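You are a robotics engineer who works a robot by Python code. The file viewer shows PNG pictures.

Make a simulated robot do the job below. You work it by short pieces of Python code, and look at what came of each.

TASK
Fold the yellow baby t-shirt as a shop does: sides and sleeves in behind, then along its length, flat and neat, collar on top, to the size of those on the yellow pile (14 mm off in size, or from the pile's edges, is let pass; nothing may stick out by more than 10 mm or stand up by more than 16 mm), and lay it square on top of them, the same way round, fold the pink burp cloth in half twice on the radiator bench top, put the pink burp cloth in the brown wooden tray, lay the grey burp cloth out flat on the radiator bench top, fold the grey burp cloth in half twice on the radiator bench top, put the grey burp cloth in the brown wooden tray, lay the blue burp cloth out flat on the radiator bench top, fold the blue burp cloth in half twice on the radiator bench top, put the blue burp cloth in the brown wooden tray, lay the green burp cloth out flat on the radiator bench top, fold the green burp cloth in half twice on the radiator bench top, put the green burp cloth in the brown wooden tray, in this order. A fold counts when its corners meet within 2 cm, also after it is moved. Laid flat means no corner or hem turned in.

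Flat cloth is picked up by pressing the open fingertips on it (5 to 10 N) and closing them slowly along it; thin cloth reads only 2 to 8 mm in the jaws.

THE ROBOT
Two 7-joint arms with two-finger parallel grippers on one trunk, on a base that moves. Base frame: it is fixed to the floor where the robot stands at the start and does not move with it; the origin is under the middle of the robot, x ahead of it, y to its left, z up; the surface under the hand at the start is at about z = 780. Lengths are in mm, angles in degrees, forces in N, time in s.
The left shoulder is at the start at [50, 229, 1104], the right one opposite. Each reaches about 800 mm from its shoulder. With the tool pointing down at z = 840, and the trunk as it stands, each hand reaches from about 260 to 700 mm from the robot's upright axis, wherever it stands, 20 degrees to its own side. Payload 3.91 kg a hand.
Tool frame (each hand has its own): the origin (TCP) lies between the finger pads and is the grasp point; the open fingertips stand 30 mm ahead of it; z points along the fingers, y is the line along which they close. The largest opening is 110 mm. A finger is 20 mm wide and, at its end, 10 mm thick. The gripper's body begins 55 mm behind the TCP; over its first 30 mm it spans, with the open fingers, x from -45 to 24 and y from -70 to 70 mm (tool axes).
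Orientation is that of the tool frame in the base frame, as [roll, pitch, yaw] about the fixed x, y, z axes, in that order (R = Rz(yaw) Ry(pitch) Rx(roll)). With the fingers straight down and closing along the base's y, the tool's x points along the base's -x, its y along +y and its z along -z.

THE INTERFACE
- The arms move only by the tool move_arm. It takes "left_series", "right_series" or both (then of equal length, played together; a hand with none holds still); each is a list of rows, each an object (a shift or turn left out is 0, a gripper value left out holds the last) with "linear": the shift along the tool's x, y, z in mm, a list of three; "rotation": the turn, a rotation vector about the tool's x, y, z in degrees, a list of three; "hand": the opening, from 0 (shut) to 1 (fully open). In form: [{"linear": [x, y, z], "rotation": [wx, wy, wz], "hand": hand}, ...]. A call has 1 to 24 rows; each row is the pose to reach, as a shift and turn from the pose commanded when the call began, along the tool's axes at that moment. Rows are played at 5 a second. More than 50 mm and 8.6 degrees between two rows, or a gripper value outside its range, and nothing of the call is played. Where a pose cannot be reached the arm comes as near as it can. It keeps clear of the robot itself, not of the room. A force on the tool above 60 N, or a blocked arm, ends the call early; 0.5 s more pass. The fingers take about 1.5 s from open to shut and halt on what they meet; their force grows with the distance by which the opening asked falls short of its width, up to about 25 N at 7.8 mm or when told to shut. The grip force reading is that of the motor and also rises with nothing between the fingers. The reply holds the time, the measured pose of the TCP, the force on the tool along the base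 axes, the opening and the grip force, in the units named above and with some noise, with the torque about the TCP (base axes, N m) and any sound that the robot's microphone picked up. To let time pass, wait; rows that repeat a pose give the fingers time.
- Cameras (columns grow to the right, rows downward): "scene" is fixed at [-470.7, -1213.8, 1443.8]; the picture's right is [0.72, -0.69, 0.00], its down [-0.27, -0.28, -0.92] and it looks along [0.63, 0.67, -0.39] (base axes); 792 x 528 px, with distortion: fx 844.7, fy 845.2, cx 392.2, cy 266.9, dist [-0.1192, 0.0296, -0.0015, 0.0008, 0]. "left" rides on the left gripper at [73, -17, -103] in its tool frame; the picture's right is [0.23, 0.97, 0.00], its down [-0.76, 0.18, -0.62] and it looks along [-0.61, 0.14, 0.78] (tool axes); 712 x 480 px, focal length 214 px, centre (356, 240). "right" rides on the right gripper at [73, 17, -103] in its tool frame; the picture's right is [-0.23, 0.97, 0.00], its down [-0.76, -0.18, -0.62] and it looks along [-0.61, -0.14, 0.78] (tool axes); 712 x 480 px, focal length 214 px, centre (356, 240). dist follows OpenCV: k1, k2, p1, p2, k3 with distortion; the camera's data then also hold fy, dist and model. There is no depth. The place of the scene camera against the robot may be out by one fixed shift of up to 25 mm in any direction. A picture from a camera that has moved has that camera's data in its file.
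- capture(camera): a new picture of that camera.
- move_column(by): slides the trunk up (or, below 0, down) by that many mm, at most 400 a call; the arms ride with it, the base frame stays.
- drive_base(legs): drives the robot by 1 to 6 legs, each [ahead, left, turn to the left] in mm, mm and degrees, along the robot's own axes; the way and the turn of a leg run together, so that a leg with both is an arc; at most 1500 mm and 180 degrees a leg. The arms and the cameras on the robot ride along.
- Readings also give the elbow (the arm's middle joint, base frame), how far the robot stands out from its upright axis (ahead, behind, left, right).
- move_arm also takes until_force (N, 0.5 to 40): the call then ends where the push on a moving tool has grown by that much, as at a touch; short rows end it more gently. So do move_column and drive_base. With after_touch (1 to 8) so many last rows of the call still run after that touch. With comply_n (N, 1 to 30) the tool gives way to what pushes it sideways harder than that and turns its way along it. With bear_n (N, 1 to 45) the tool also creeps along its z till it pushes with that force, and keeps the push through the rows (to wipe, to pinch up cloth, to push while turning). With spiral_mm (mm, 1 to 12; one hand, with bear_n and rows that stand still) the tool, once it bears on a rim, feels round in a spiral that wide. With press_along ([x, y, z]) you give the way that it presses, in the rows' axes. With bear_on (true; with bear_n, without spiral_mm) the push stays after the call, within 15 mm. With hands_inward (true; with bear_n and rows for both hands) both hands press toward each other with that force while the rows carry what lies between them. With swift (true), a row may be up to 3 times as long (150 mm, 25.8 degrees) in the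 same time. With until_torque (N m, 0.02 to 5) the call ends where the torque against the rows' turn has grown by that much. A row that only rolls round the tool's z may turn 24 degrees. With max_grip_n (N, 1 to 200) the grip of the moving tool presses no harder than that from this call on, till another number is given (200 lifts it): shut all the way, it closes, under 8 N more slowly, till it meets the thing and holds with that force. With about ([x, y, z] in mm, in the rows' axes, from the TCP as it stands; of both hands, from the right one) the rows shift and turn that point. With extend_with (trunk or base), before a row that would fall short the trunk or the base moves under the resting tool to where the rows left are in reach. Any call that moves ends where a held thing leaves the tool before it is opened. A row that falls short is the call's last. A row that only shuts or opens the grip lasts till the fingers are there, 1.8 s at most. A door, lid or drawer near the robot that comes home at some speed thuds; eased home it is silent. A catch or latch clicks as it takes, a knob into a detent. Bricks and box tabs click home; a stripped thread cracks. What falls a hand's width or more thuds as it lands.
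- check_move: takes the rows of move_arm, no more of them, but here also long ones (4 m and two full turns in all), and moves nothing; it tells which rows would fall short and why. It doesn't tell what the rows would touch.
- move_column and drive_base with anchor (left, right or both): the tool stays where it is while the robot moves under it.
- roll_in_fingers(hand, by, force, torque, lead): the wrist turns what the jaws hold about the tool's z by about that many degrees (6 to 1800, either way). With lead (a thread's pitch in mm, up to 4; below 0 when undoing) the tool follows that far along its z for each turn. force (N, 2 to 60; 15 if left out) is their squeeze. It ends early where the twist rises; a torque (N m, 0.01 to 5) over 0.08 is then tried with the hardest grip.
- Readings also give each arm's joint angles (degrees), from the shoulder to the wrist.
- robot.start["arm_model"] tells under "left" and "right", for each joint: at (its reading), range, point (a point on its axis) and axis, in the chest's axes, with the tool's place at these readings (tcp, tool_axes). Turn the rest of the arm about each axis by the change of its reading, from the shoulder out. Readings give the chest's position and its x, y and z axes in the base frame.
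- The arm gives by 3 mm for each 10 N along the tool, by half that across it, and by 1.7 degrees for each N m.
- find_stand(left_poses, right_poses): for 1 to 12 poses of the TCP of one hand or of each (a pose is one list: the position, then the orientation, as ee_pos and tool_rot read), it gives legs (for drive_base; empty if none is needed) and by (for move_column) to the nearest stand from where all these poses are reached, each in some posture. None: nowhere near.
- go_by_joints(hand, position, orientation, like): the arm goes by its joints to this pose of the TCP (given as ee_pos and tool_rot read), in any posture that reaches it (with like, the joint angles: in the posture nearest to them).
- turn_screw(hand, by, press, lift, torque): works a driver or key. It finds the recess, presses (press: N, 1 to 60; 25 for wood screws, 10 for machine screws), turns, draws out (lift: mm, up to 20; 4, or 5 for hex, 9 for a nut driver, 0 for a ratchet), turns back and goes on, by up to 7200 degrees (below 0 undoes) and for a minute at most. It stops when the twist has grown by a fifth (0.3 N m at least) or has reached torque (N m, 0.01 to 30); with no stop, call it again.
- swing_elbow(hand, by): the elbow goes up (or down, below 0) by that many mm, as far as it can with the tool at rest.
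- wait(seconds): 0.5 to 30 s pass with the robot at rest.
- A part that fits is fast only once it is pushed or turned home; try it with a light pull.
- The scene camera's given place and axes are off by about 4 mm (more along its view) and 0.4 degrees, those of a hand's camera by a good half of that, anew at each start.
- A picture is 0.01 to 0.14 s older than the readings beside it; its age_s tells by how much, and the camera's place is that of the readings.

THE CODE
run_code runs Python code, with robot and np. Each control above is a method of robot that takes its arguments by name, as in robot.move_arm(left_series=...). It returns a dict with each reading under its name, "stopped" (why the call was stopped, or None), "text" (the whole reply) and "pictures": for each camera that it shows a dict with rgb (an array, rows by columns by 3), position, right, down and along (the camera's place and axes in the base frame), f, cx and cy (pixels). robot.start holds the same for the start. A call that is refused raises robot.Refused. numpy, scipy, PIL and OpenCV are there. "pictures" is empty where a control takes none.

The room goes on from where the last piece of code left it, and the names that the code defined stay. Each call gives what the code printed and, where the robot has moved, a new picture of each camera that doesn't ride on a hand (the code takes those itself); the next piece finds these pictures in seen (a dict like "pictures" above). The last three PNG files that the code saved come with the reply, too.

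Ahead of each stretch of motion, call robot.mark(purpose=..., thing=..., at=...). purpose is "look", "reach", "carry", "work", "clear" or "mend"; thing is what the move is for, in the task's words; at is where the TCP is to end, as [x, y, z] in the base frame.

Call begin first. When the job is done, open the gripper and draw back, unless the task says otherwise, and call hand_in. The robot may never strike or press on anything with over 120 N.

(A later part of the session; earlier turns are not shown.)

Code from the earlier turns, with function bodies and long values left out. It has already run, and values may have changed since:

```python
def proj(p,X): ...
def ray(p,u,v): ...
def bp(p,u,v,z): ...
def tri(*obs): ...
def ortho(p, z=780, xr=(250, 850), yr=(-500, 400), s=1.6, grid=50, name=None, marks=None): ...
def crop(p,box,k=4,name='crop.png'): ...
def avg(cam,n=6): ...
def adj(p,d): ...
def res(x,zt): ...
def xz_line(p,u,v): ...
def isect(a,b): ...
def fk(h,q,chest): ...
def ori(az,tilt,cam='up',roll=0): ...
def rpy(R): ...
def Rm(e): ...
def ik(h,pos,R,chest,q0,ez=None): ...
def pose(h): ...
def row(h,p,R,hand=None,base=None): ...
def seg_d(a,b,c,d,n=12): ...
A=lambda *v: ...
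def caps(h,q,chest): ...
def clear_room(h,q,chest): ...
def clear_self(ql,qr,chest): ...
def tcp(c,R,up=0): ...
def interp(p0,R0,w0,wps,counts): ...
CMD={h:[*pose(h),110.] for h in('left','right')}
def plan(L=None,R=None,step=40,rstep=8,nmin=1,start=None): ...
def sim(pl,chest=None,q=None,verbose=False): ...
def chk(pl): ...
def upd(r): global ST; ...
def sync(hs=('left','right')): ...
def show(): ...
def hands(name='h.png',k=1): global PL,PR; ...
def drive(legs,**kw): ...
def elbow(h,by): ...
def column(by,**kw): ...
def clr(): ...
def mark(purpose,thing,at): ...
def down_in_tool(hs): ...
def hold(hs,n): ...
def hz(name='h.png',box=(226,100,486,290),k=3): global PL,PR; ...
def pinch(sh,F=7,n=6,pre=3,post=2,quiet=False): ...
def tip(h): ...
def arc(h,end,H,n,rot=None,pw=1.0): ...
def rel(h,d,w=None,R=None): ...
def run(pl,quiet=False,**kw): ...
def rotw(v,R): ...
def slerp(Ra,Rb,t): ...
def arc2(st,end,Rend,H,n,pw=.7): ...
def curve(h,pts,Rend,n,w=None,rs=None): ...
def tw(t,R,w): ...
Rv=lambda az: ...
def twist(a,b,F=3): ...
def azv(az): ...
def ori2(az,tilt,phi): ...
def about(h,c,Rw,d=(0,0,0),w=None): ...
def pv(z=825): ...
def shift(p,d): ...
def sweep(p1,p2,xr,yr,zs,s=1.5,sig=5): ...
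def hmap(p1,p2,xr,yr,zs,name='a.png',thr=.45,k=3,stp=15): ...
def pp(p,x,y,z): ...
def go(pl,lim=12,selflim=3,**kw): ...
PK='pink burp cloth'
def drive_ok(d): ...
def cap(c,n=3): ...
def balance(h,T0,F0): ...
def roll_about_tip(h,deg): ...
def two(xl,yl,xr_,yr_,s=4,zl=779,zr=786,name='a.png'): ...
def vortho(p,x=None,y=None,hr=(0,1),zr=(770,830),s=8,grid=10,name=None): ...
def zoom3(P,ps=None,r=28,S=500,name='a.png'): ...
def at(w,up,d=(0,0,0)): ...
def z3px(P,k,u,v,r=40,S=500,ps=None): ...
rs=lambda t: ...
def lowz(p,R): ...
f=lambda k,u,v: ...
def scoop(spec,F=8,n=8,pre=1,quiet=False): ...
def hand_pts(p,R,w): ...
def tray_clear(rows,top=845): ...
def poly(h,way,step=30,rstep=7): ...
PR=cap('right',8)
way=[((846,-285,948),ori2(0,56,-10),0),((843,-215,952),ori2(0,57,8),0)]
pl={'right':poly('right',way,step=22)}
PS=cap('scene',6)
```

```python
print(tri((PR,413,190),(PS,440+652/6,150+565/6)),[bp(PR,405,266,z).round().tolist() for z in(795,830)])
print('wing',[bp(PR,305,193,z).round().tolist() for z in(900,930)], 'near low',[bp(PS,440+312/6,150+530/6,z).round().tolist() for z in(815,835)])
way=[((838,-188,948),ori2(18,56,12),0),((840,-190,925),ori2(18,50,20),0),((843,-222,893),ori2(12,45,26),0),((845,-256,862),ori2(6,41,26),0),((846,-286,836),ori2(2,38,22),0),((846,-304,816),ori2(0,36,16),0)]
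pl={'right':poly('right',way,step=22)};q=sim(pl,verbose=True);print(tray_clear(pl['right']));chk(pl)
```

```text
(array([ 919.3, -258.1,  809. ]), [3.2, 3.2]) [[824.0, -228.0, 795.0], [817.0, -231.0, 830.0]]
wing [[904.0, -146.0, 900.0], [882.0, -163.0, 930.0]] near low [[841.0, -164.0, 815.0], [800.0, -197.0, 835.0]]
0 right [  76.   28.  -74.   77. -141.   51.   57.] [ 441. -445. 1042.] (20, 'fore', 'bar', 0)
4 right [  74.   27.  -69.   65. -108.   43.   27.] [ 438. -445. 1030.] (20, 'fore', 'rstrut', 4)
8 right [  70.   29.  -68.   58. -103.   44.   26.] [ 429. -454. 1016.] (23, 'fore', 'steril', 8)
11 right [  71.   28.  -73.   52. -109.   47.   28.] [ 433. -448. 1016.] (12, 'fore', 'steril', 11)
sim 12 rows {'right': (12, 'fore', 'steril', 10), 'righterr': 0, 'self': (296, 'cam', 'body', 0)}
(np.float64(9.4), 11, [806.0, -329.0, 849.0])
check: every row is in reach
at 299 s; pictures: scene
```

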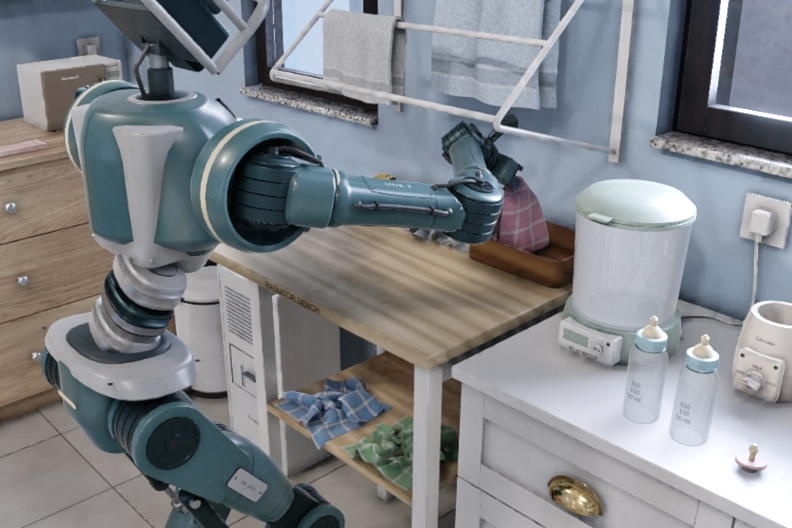

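```python
mark('carry',PK,[828,-310,840])
pl={'right':poly('right',way[:3],step=20)}
go(pl,lim=10);hands();PS=cap('scene',6);crop(PS,(440,150,600,310),6,'s.png');crop(PR,(220,90,480,310),4,'a.png')
```

```text
{'right': (17, 'fore', 'rstrut'), 'self': (296, 'cam', 'body')}
  reply: ['stops so far: 1']
t 301.2 stopped None base [119.3, -89.6, 0.0] chest [114.3, -89.2, 1104.0]
  left [494.5, 86.1, 891.4] [179.9, -37.7, -59.8] F [-0.1, -0.1, 0.0] w 30.2 g 0.1 elb [267.0, 432.0, 1083.1] q [79, 74, -92, 132, -100, 45, -1] err [-0.1  0.1  0.2]
  right [823.7, -235.5, 912.2] [-145.5, -39.5, -11.5] F [-0.3, -1.0, -0.2] w 3.5 g 24.8 elb [434.2, -450.8, 1025.1] q [72, 29, -69, 62, -102, 43, 25] err [-0.5  0.   0.1]
[(110, 'cam', 'bar'), (17, 'wrist', 'rstrut')] (348, 'upper', 'upper')
at 301 s; pictures: scene, h.png, s.png, a.png
```

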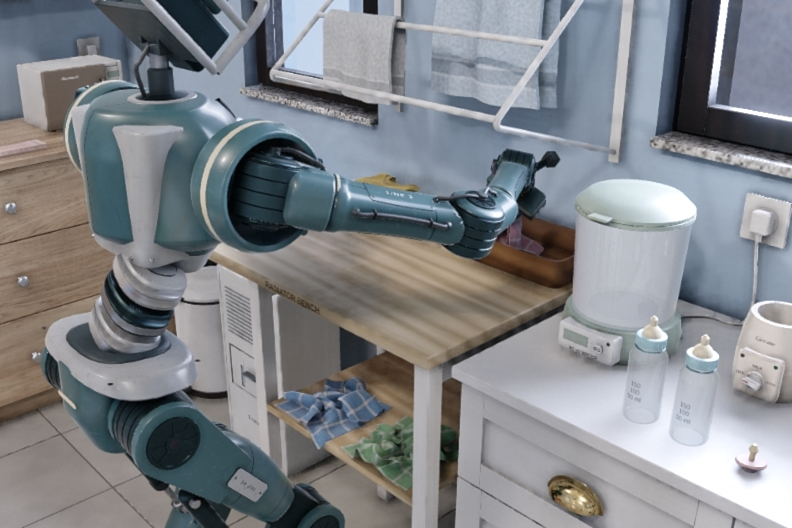

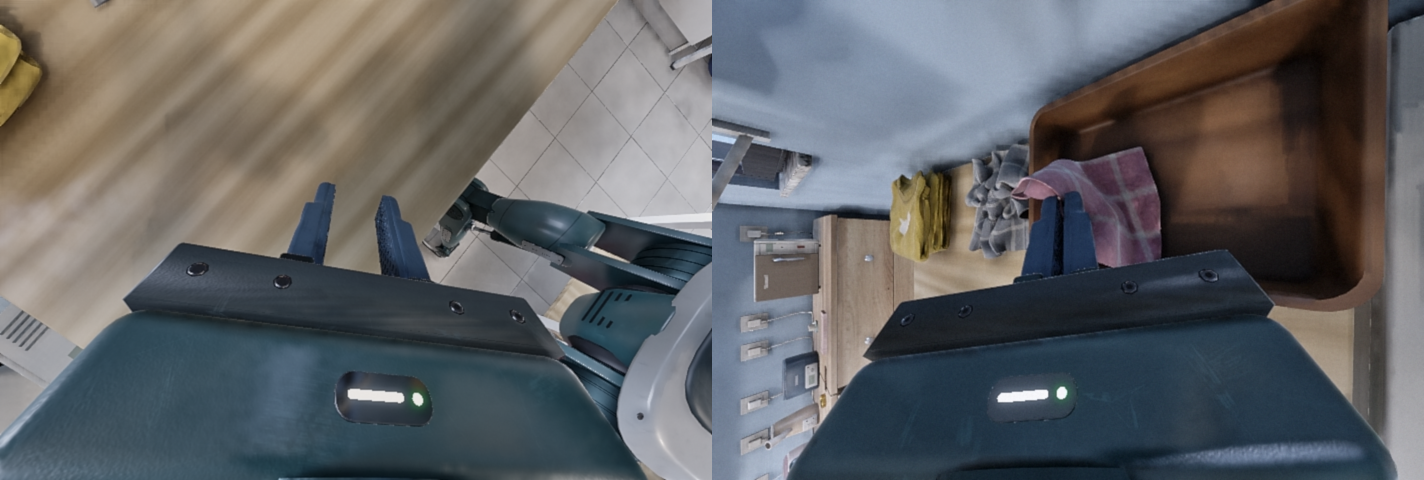

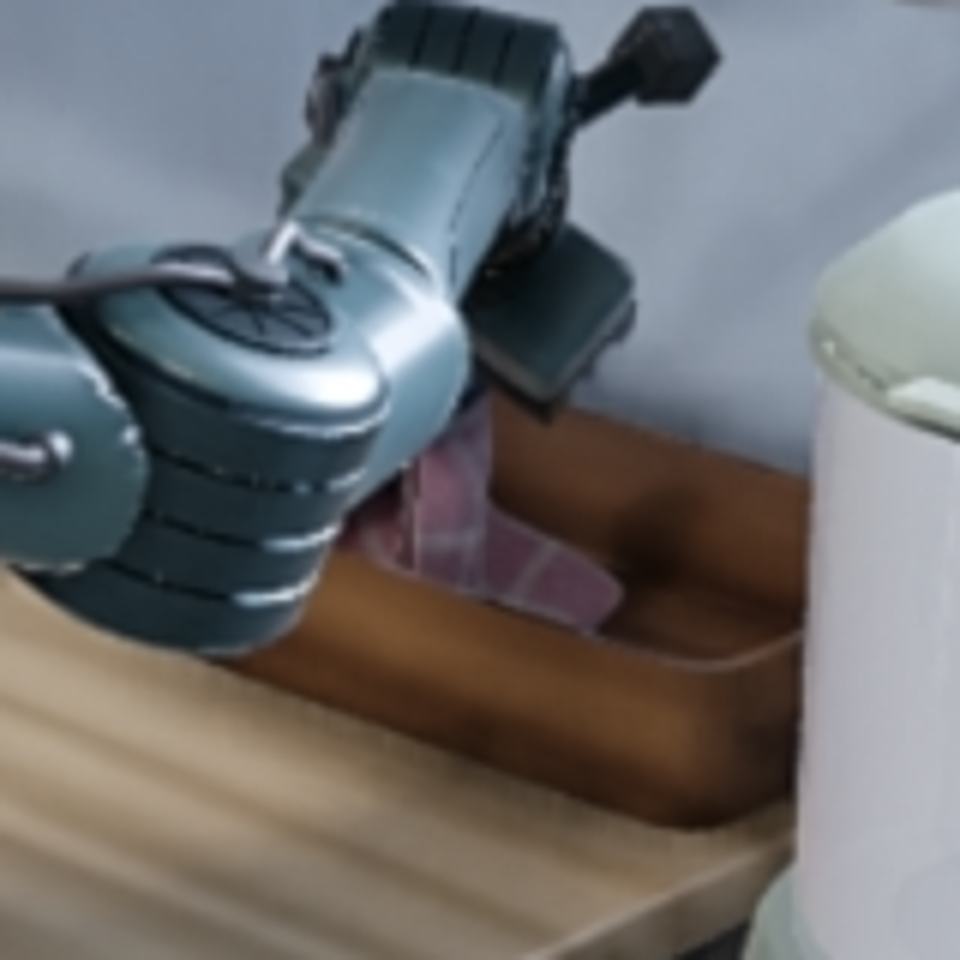

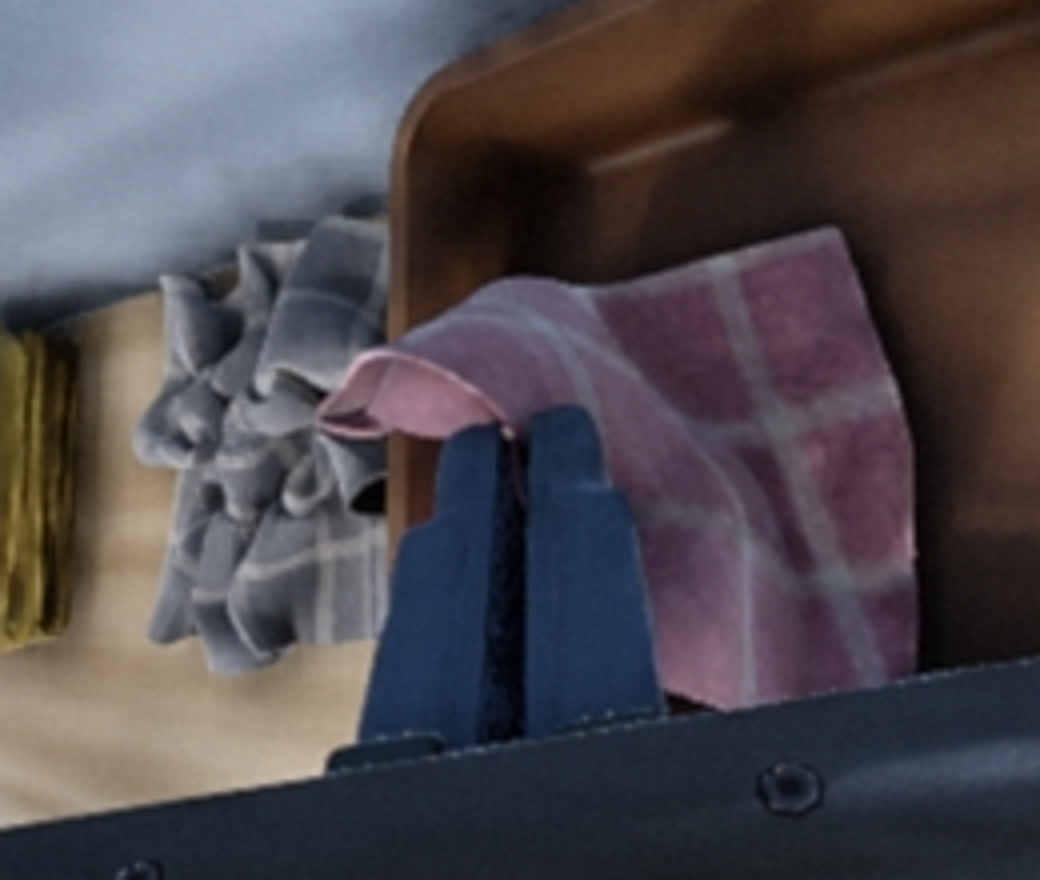

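```python
print([bp(PR,*uv,797).round().tolist() for uv in[(429,147),(449,230),(448,262)]])
mark('carry',PK,[828,-200,840])
way=[((848,-252,890),ori2(4,45,2),0),((850,-256,866),ori2(0,42,-20),0)]
pl={'right':poly('right',way,step=20)}
go(pl,lim=10);hands();PS=cap('scene',6);crop(PS,(440,150,600,310),6,'s.png');crop(PR,(220,90,480,310),4,'a.png')
```

```text
[[914.0, -246.0, 797.0], [830.0, -266.0, 797.0], [800.0, -265.0, 797.0]]
{'right': (19, 'fore', 'rstrut'), 'self': (282, 'cam', 'wrist')}
  reply: ['stops so far: 1']
t 303.3 stopped None base [119.3, -89.6, 0.0] chest [114.3, -89.3, 1104.0]
  left [494.6, 85.9, 891.5] [179.9, -37.7, -59.8] F [-0.3, -0.1, 0.3] w 30.2 g 0.1 elb [267.9, 432.1, 1082.9] q [79, 74, -92, 132, -100, 45, -1] err [ 0.  -0.1  0.3]
  right [829.9, -248.3, 887.2] [153.6, -39.1, 17.3] F [0.3, -0.8, 0.9] w 3.5 g 25.3 elb [465.2, -381.0, 1055.9] q [81, 15, -90, 56, -140, 66, 46] err [-0.   0.1  0.3]
[(109, 'cam', 'bar'), (44, 'fore', 'bar')] (281, 'cam', 'wrist')
at 305 s; pictures: scene, h.png, s.png, a.png
```

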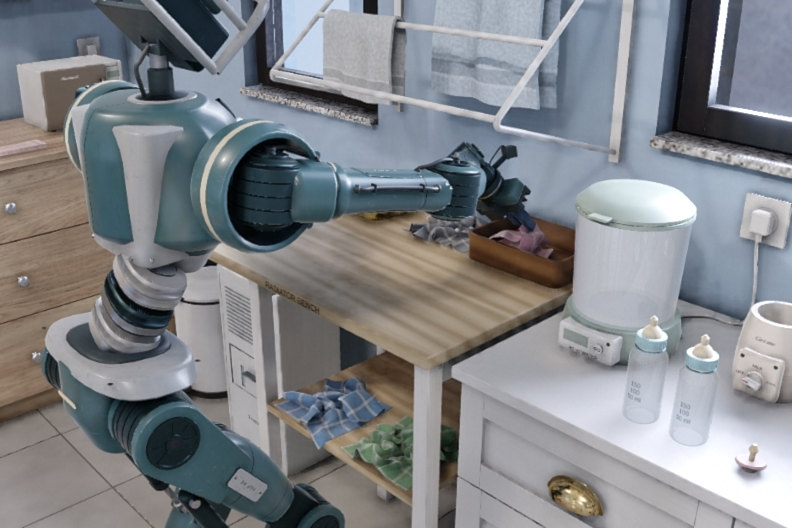

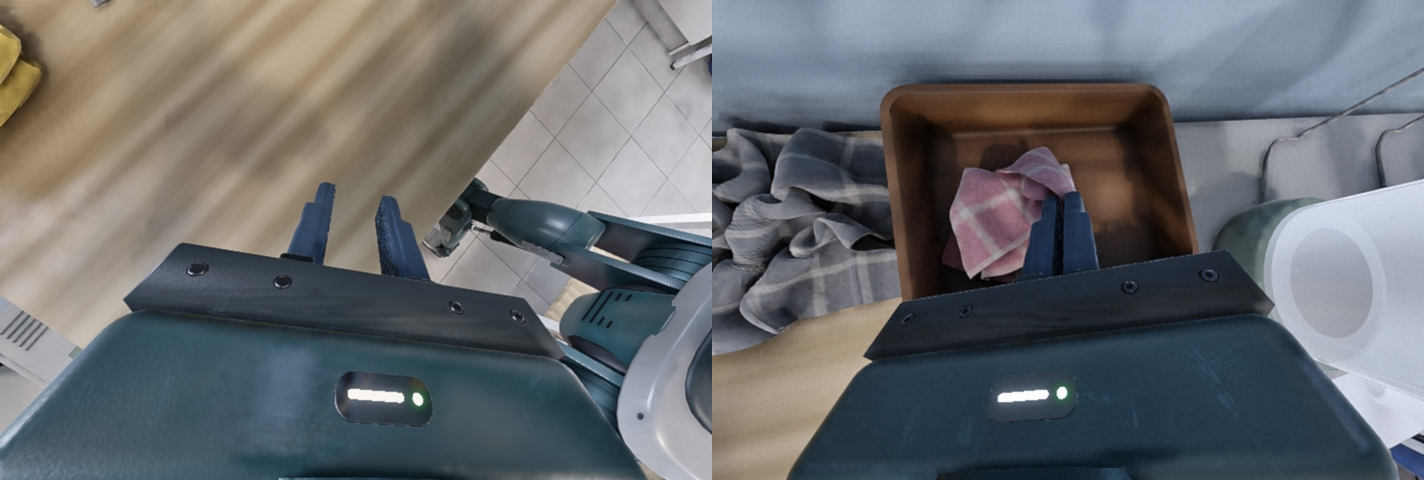

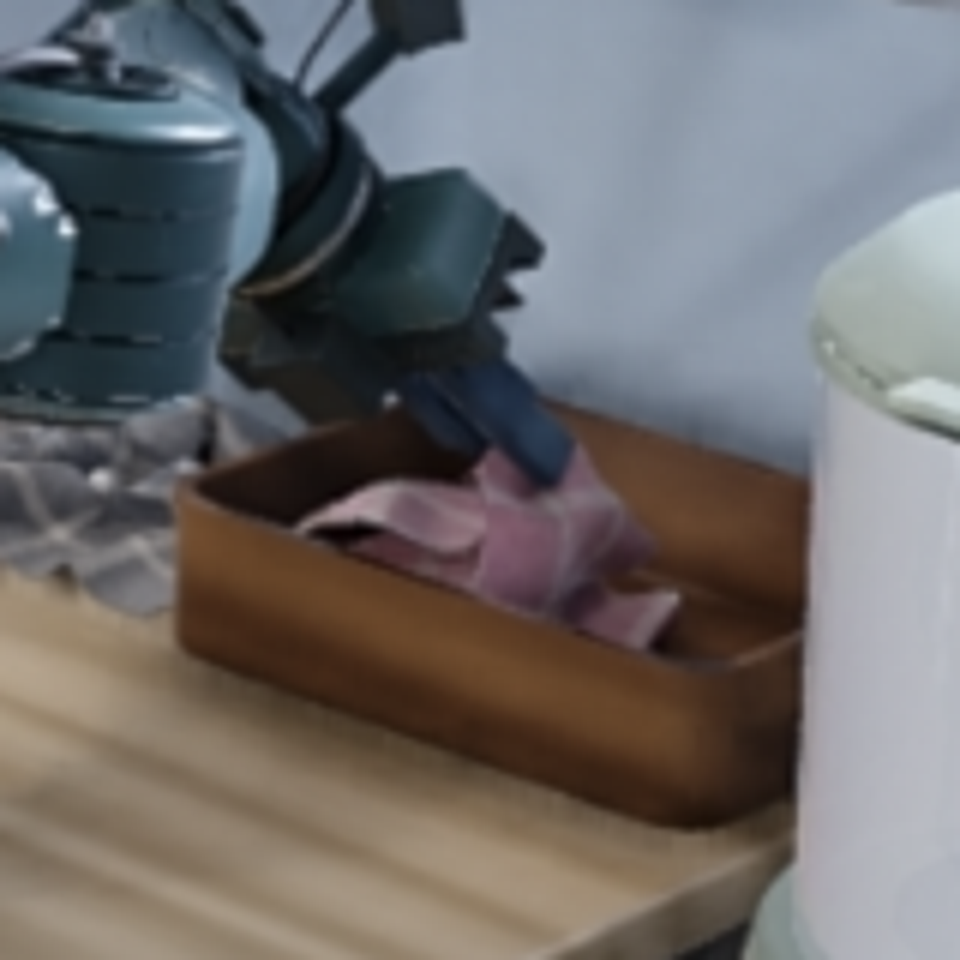

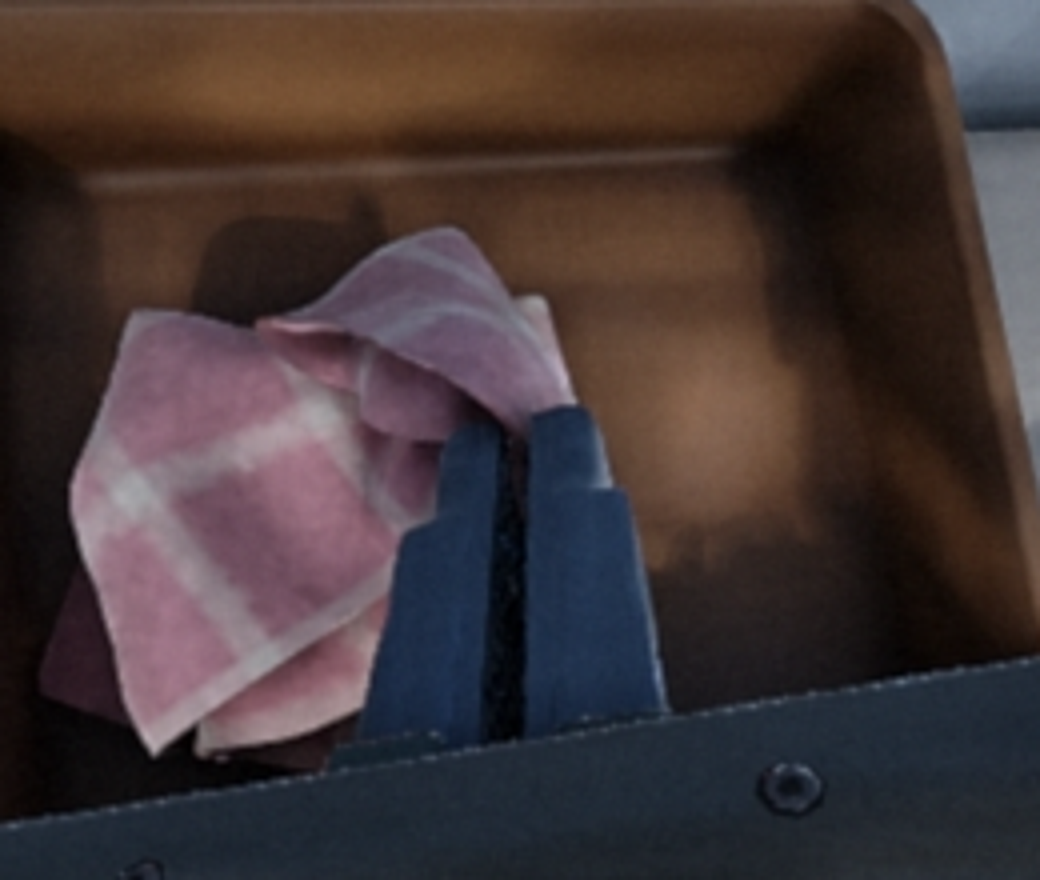

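```python
mark('look',PK,[735,-65,895])
RL=ori(-48,70)
go({'left':poly('left',[((620,20,885),ori(-54,55),30),((752,-85,882),RL,30)],step=40)})
hands();PL=cap('left',8);PS=cap('scene',8);PR=cap('right',8);zoom3((850,-220,830),r=110,name='a.png');crop(PL,(250,60,500,260),5,'s.png')
```

```text
{'left': (72, 'cam', 'towel2'), 'self': (58, 'fing', 'body')}
  reply: ['stops so far: 1']
t 307.4 stopped None base [119.3, -89.6, 0.0] chest [114.2, -89.0, 1104.4]
  left [732.9, -64.0, 892.9] [-179.4, -70.1, -48.7] F [-0.4, -0.2, -0.1] w 30.2 g 0.1 elb [414.0, 289.8, 996.2] q [66, 33, -81, 85, -123, 14, 14] err [-0.2  0.1  0.6]
  right [829.8, -247.8, 887.2] [153.9, -39.2, 17.2] F [0.3, -0.8, 0.9] w 3.5 g 24.7 elb [465.2, -381.0, 1055.9] q [81, 15, -90, 56, -140, 65, 46] err [-0.1  0.6  0.3]
[(72, 'cam', 'towel2'), (44, 'fore', 'bar')] (58, 'fing', 'body')
at 309 s; pictures: scene, h.png, a.png, s.png
```

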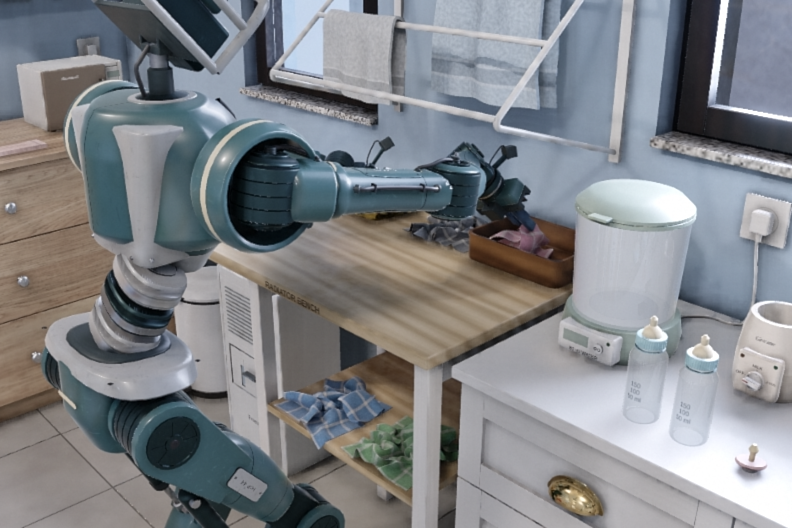

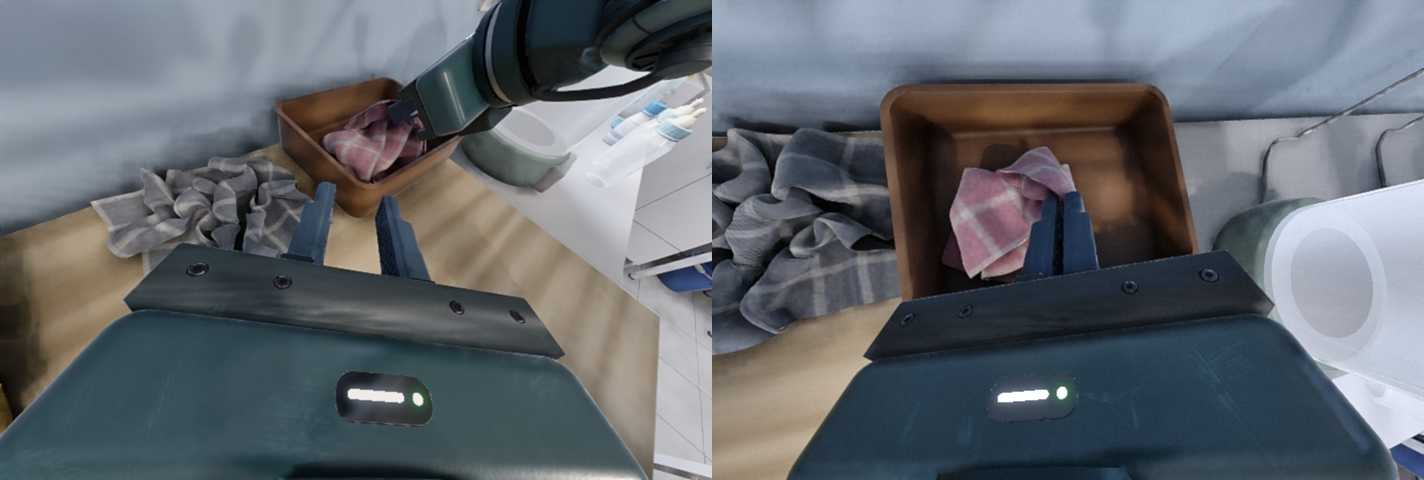

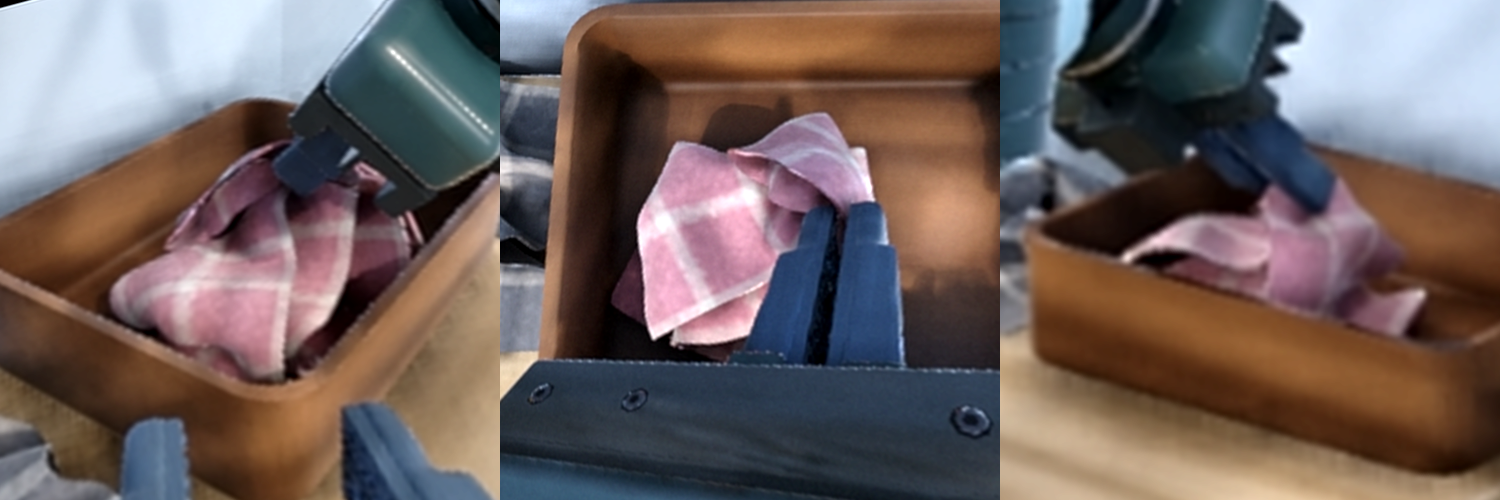

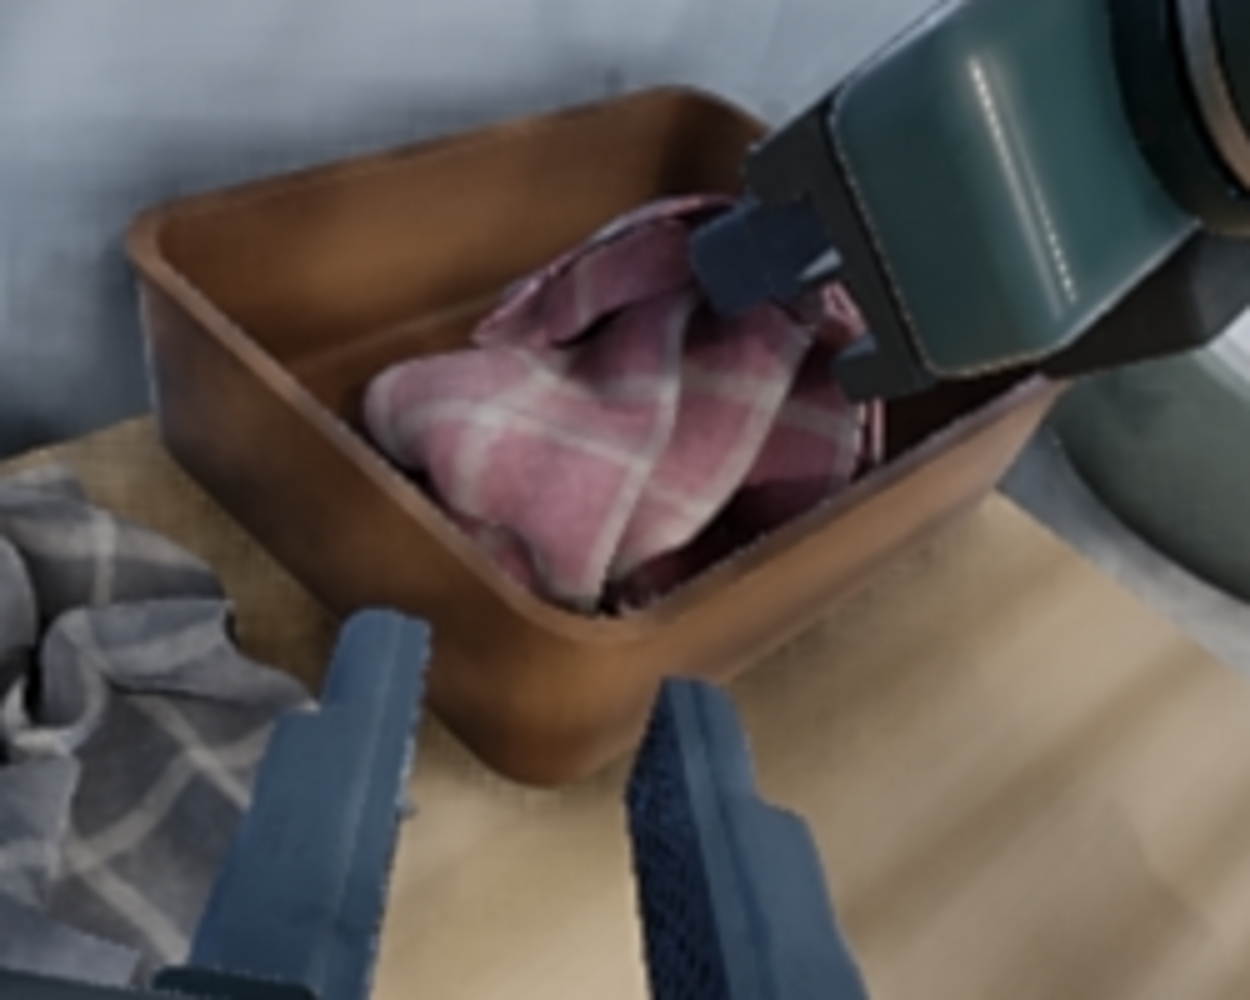

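```python
mark('mend',PK,[640,-200,970])
RL=ori(-55,68)
wayR=[((848,-256,915),ori2(0,52,-10),0),((842,-255,968),ori2(0,66,-3),0),((790,-245,980),ori2(3,70,0),0),((700,-215,972),ori(8,66),0),((650,-190,965),ori(10,60),0)]
plR=poly('right',wayR,step=25);n=len(plR)
plL=curve('left',[(640,-30,880),(540,-40,865)],ori(-55,80),n)
pl={'left':plL,'right':plR}
go(pl,lim=10);hands();PL=cap('left',6);PS=cap('scene',6);zoom3((660,-190,880),r=120,name='a.png')
```

```text
{'left': (77, 'cam', 'towel2'), 'right': (10, 'cam', 'bar'), 'self': (83, 'fing', 'body')}
  reply: ['stops so far: 1']
t 312.3 stopped None base [119.3, -89.6, 0.0] chest [114.4, -89.1, 1104.4]
  left [522.8, -15.7, 870.6] [179.4, -80.2, -54.2] F [0.1, -0.2, 0.2] w 30.2 g 0.0 elb [237.1, 378.8, 920.0] q [18, 53, -51, 124, -144, 9, 10] err [-0.3  0.1  0.4]
  right [623.5, -194.1, 980.9] [179.8, -60.2, 10.1] F [0.0, -1.0, 0.4] w 3.5 g 25.0 elb [401.9, -517.1, 1080.2] q [84, 43, -90, 126, -155, 75, 81] err [-0.9  0.4  0.9]
[(170, 'cam', 'bar'), (10, 'cam', 'bar')] (135, 'fing', 'body')
at 312 s; pictures: scene, h.png, a.png
```

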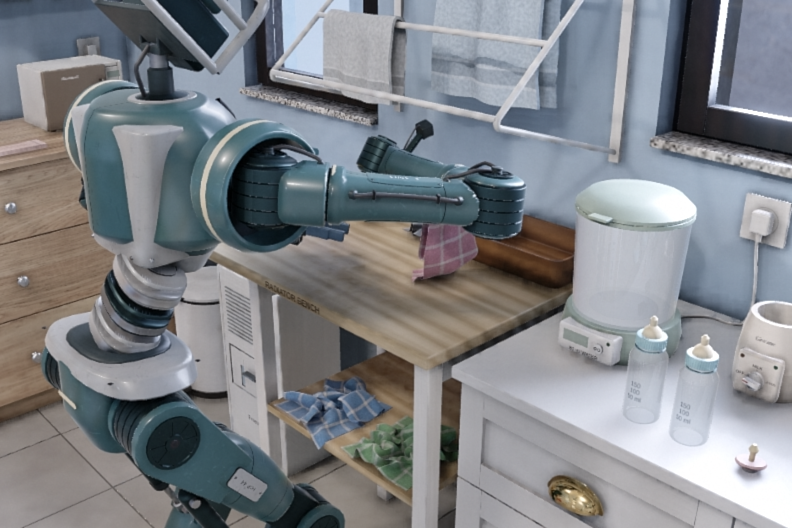

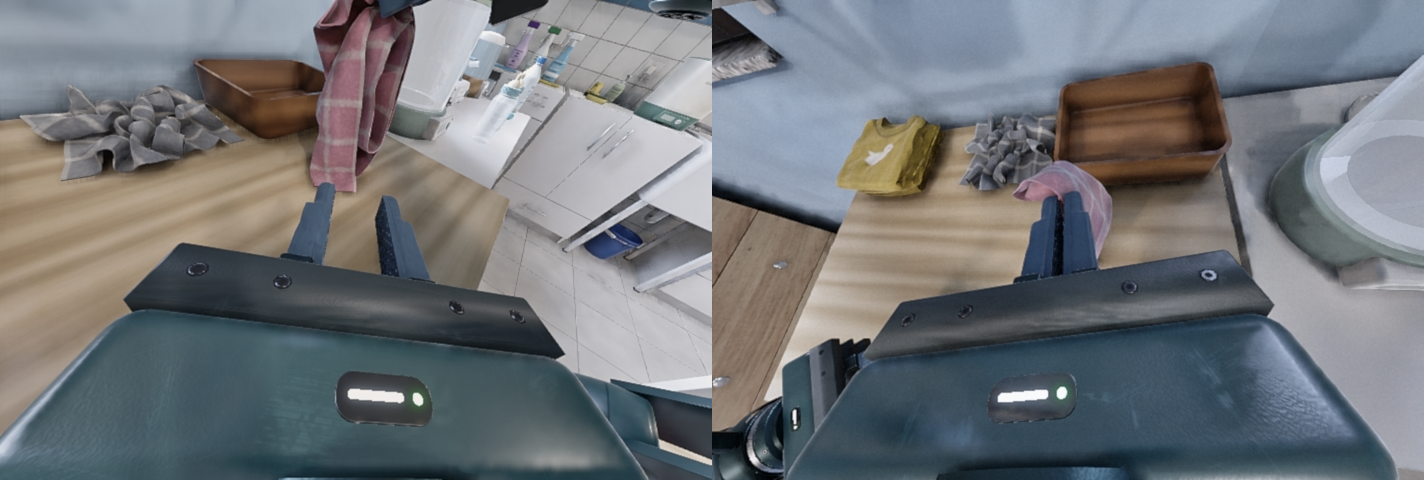

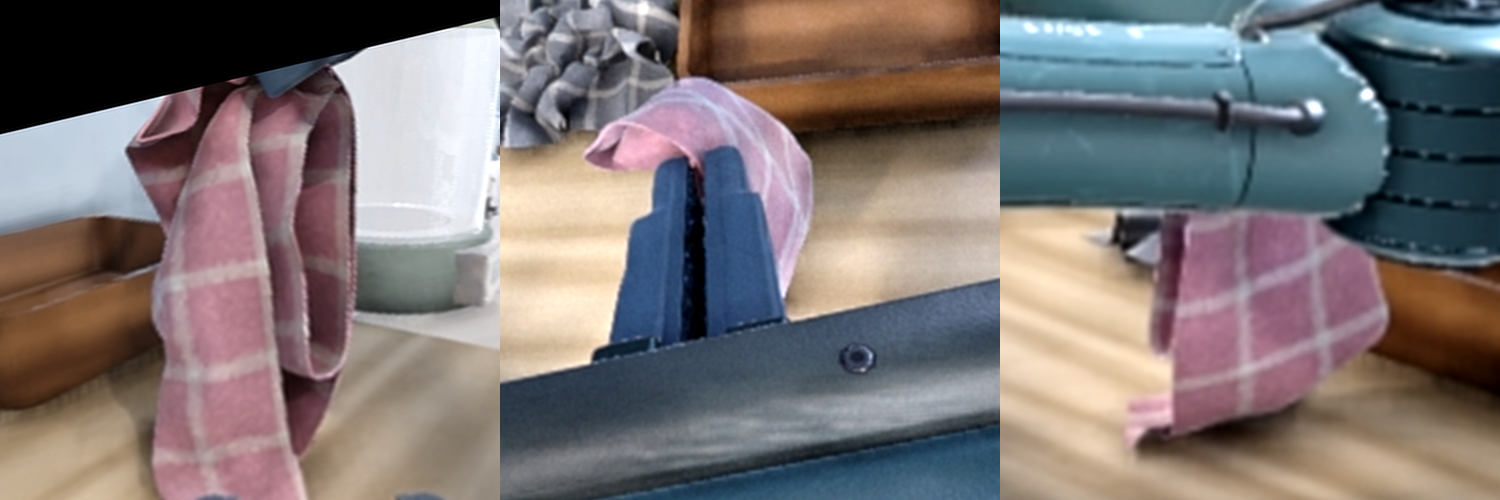

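```python
PL=cap('left',8);PS=cap('scene',8)
print(tri((PL,356,191),(PS,411,279)),bp(PL,356,191,781).round(),bp(PS,411,279,781).round())
zoom3((610,-160,805),r=55,ps=(PL,PS),S=650,name='a.png')
```

```text
(array([ 606.4, -154.2,  785.6]), [2.5, 2.5]) [ 607. -157.  781.] [ 618. -144.  781.]
at 312 s; pictures: a.png
```

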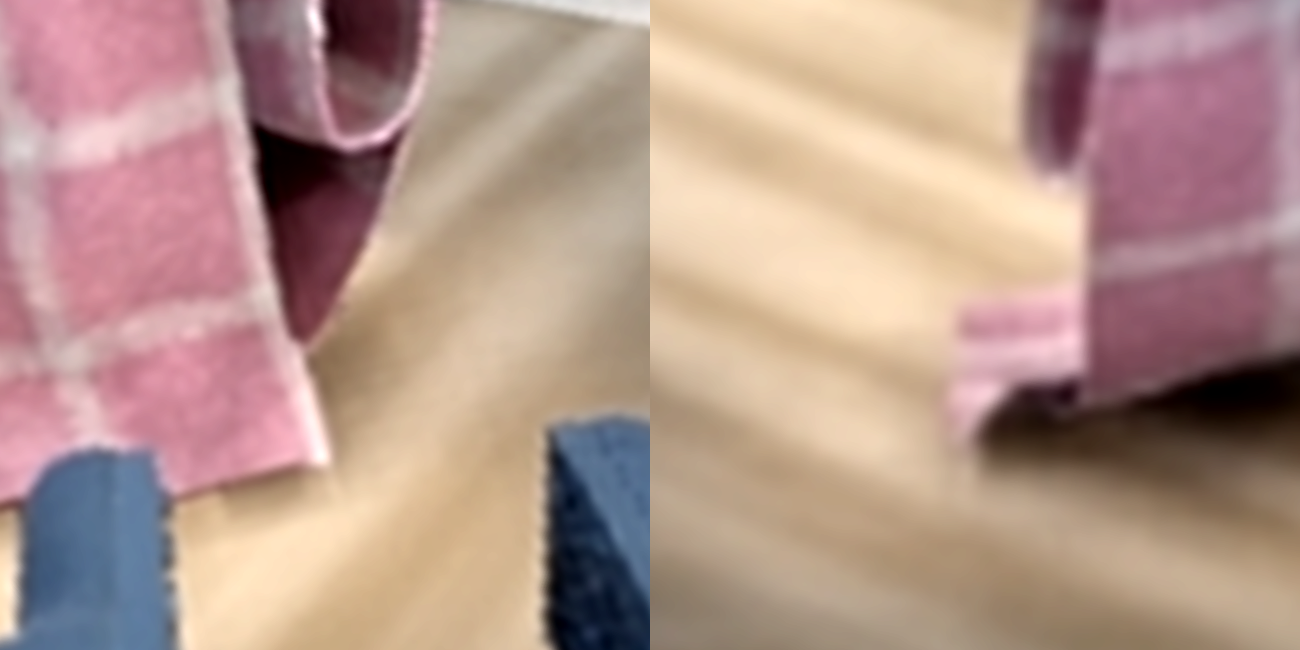

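```python
mark('mend',PK,[630,-300,840])
wayR=[((650,-215,925),ori2(8,56,5),0),((645,-270,860),ori2(5,48,12),0),((640,-310,818),ori2(0,42,12),0)]
plR=poly('right',wayR,step=28);n=len(plR)
RL=ori(-25,42)
plL=curve('left',[(570,-70,862),(590,-115,850)],RL,n,w=28)
go({'left':plL,'right':plR},lim=8,quiet=True)
mark('clear',PK,[520,-320,900])
go({'right':poly('right',[(tip('right')+A(0,-6,4),CMD['right'][1],22),((600,-325,860),ori(5,44),40),((545,-315,880),ori(20,48),55)],step=30)})
hands();two((520,760),(-340,-60),(520,760),(-340,-60),s=2.6);PS=cap('scene',6);crop(PS,(360,200,540,340),6,'s.png')
```

```text
{'left': (108, 'cam', 'bar'), 'right': (31, 'cam', 'bar'), 'self': (97, 'body', 'body')}
  reply: ['stops so far: 1']
{'right': (70, 'cam', 'steril'), 'self': (94, 'body', 'body')}
  reply: ['stops so far: 1']
t 316.5 stopped None base [119.3, -89.6, 0.0] chest [114.4, -89.4, 1103.5]
  left [571.9, -106.5, 872.6] [-179.8, -41.9, -25.2] F [-0.4, 0.3, 0.2] w 27.2 g 0.0 elb [365.1, 197.0, 873.8] q [39, 14, -55, 115, -164, 90, 40] err [0.1 0.  0.3]
  right [523.8, -323.1, 899.8] [179.7, -48.1, 20.3] F [0.0, -0.9, 0.4] w 55.5 g 0.0 elb [234.1, -621.2, 1086.0] q [77, 80, -96, 140, -148, 48, 61] err [-0.3 -0.5 -0.3]
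[(108, 'cam', 'bar'), (102, 'cam', 'rstrut')] (114, 'body', 'body')
cams [564. -84. 998.] [ 504. -351. 1023.] tips [ 590. -115.  850.] [ 545. -315.  880.]
at 317 s; pictures: scene, h.png, a.png, s.png
```

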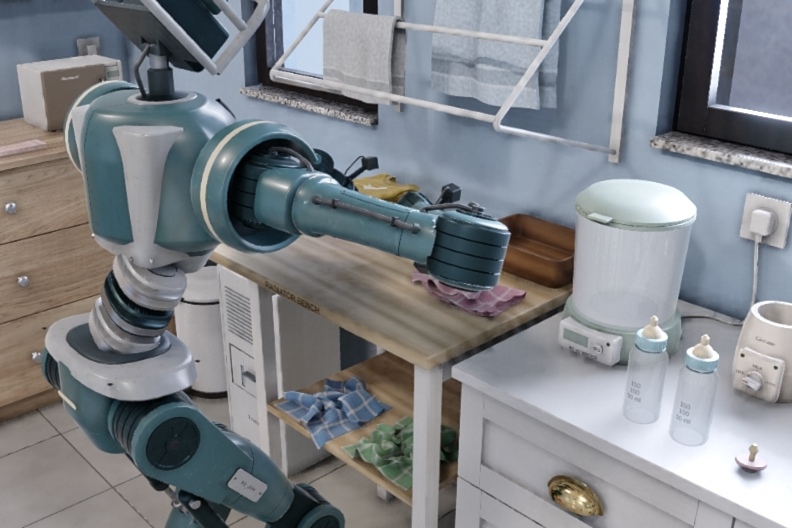

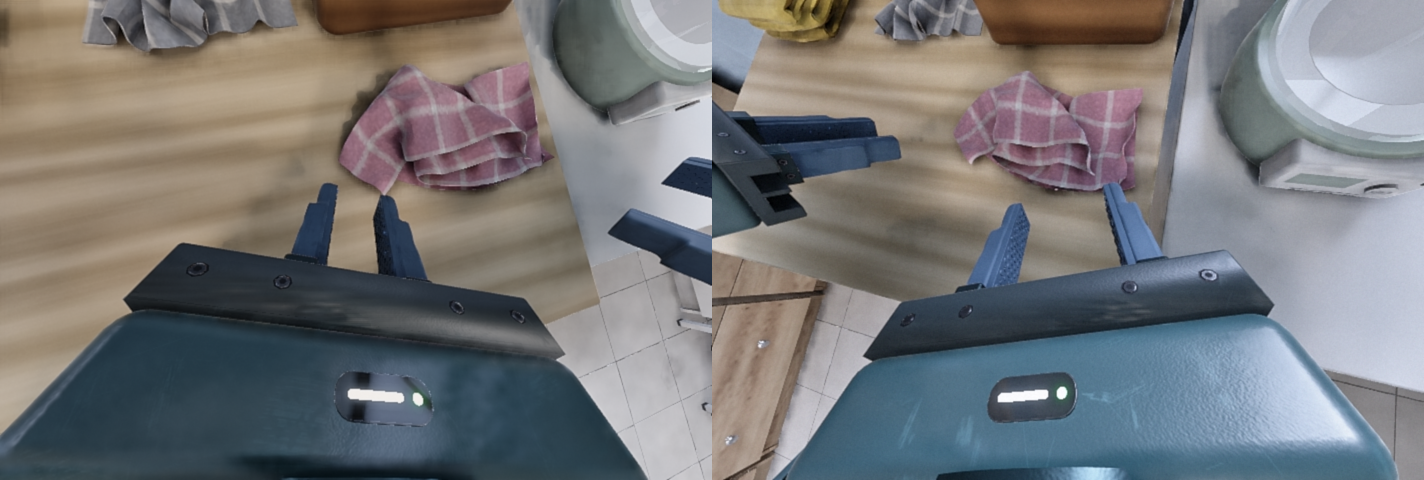

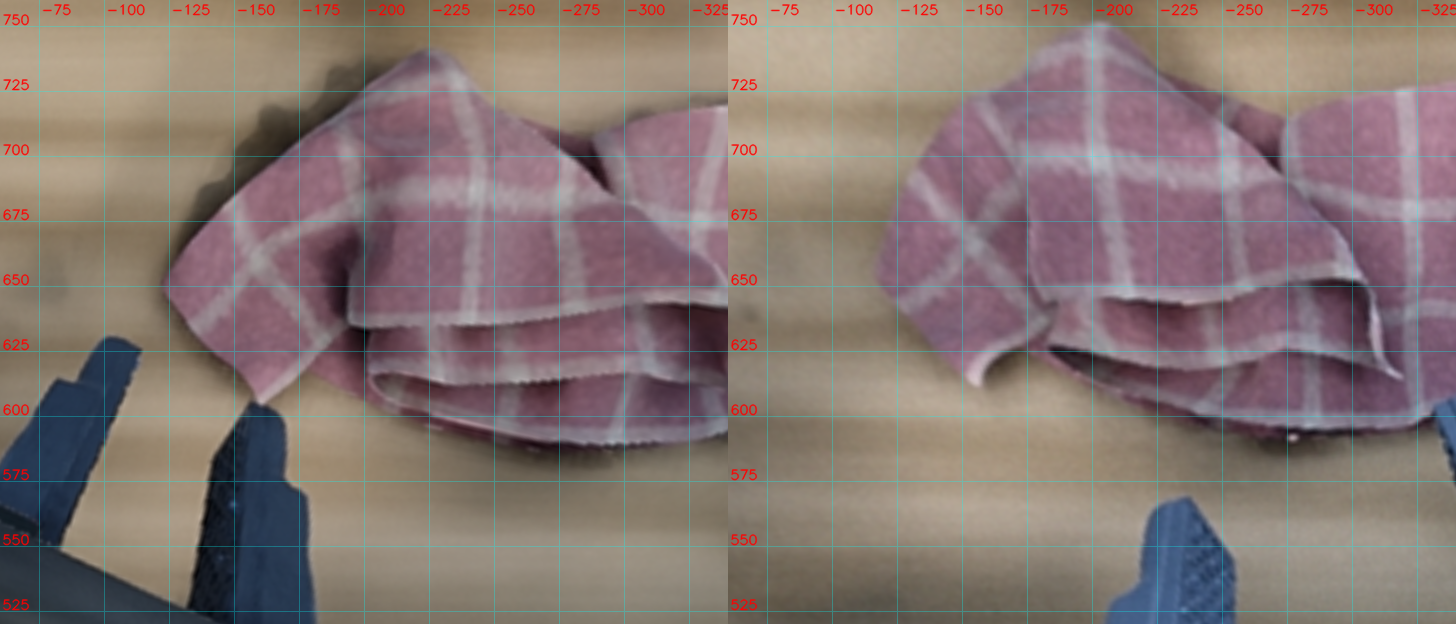

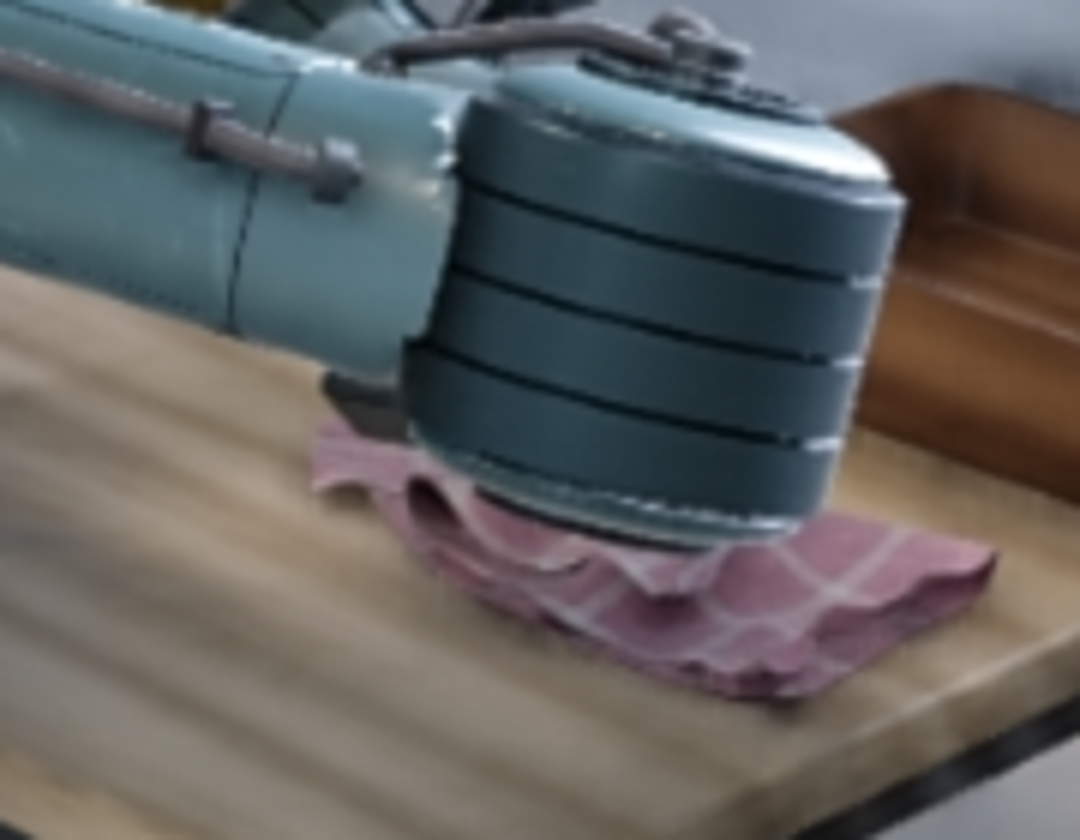

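```python
PL=cap('left',8);PR=cap('right',8);PS=cap('scene',8)
two((560,760),(-400,-240),(560,760),(-400,-240),s=4.5);zoom3((605,-345,788),r=50,name='s.png')
```

```text
cams [564. -84. 998.] [ 504. -351. 1023.] tips [ 590. -115.  850.] [ 545. -315.  880.]
at 317 s; pictures: a.png, s.png
```

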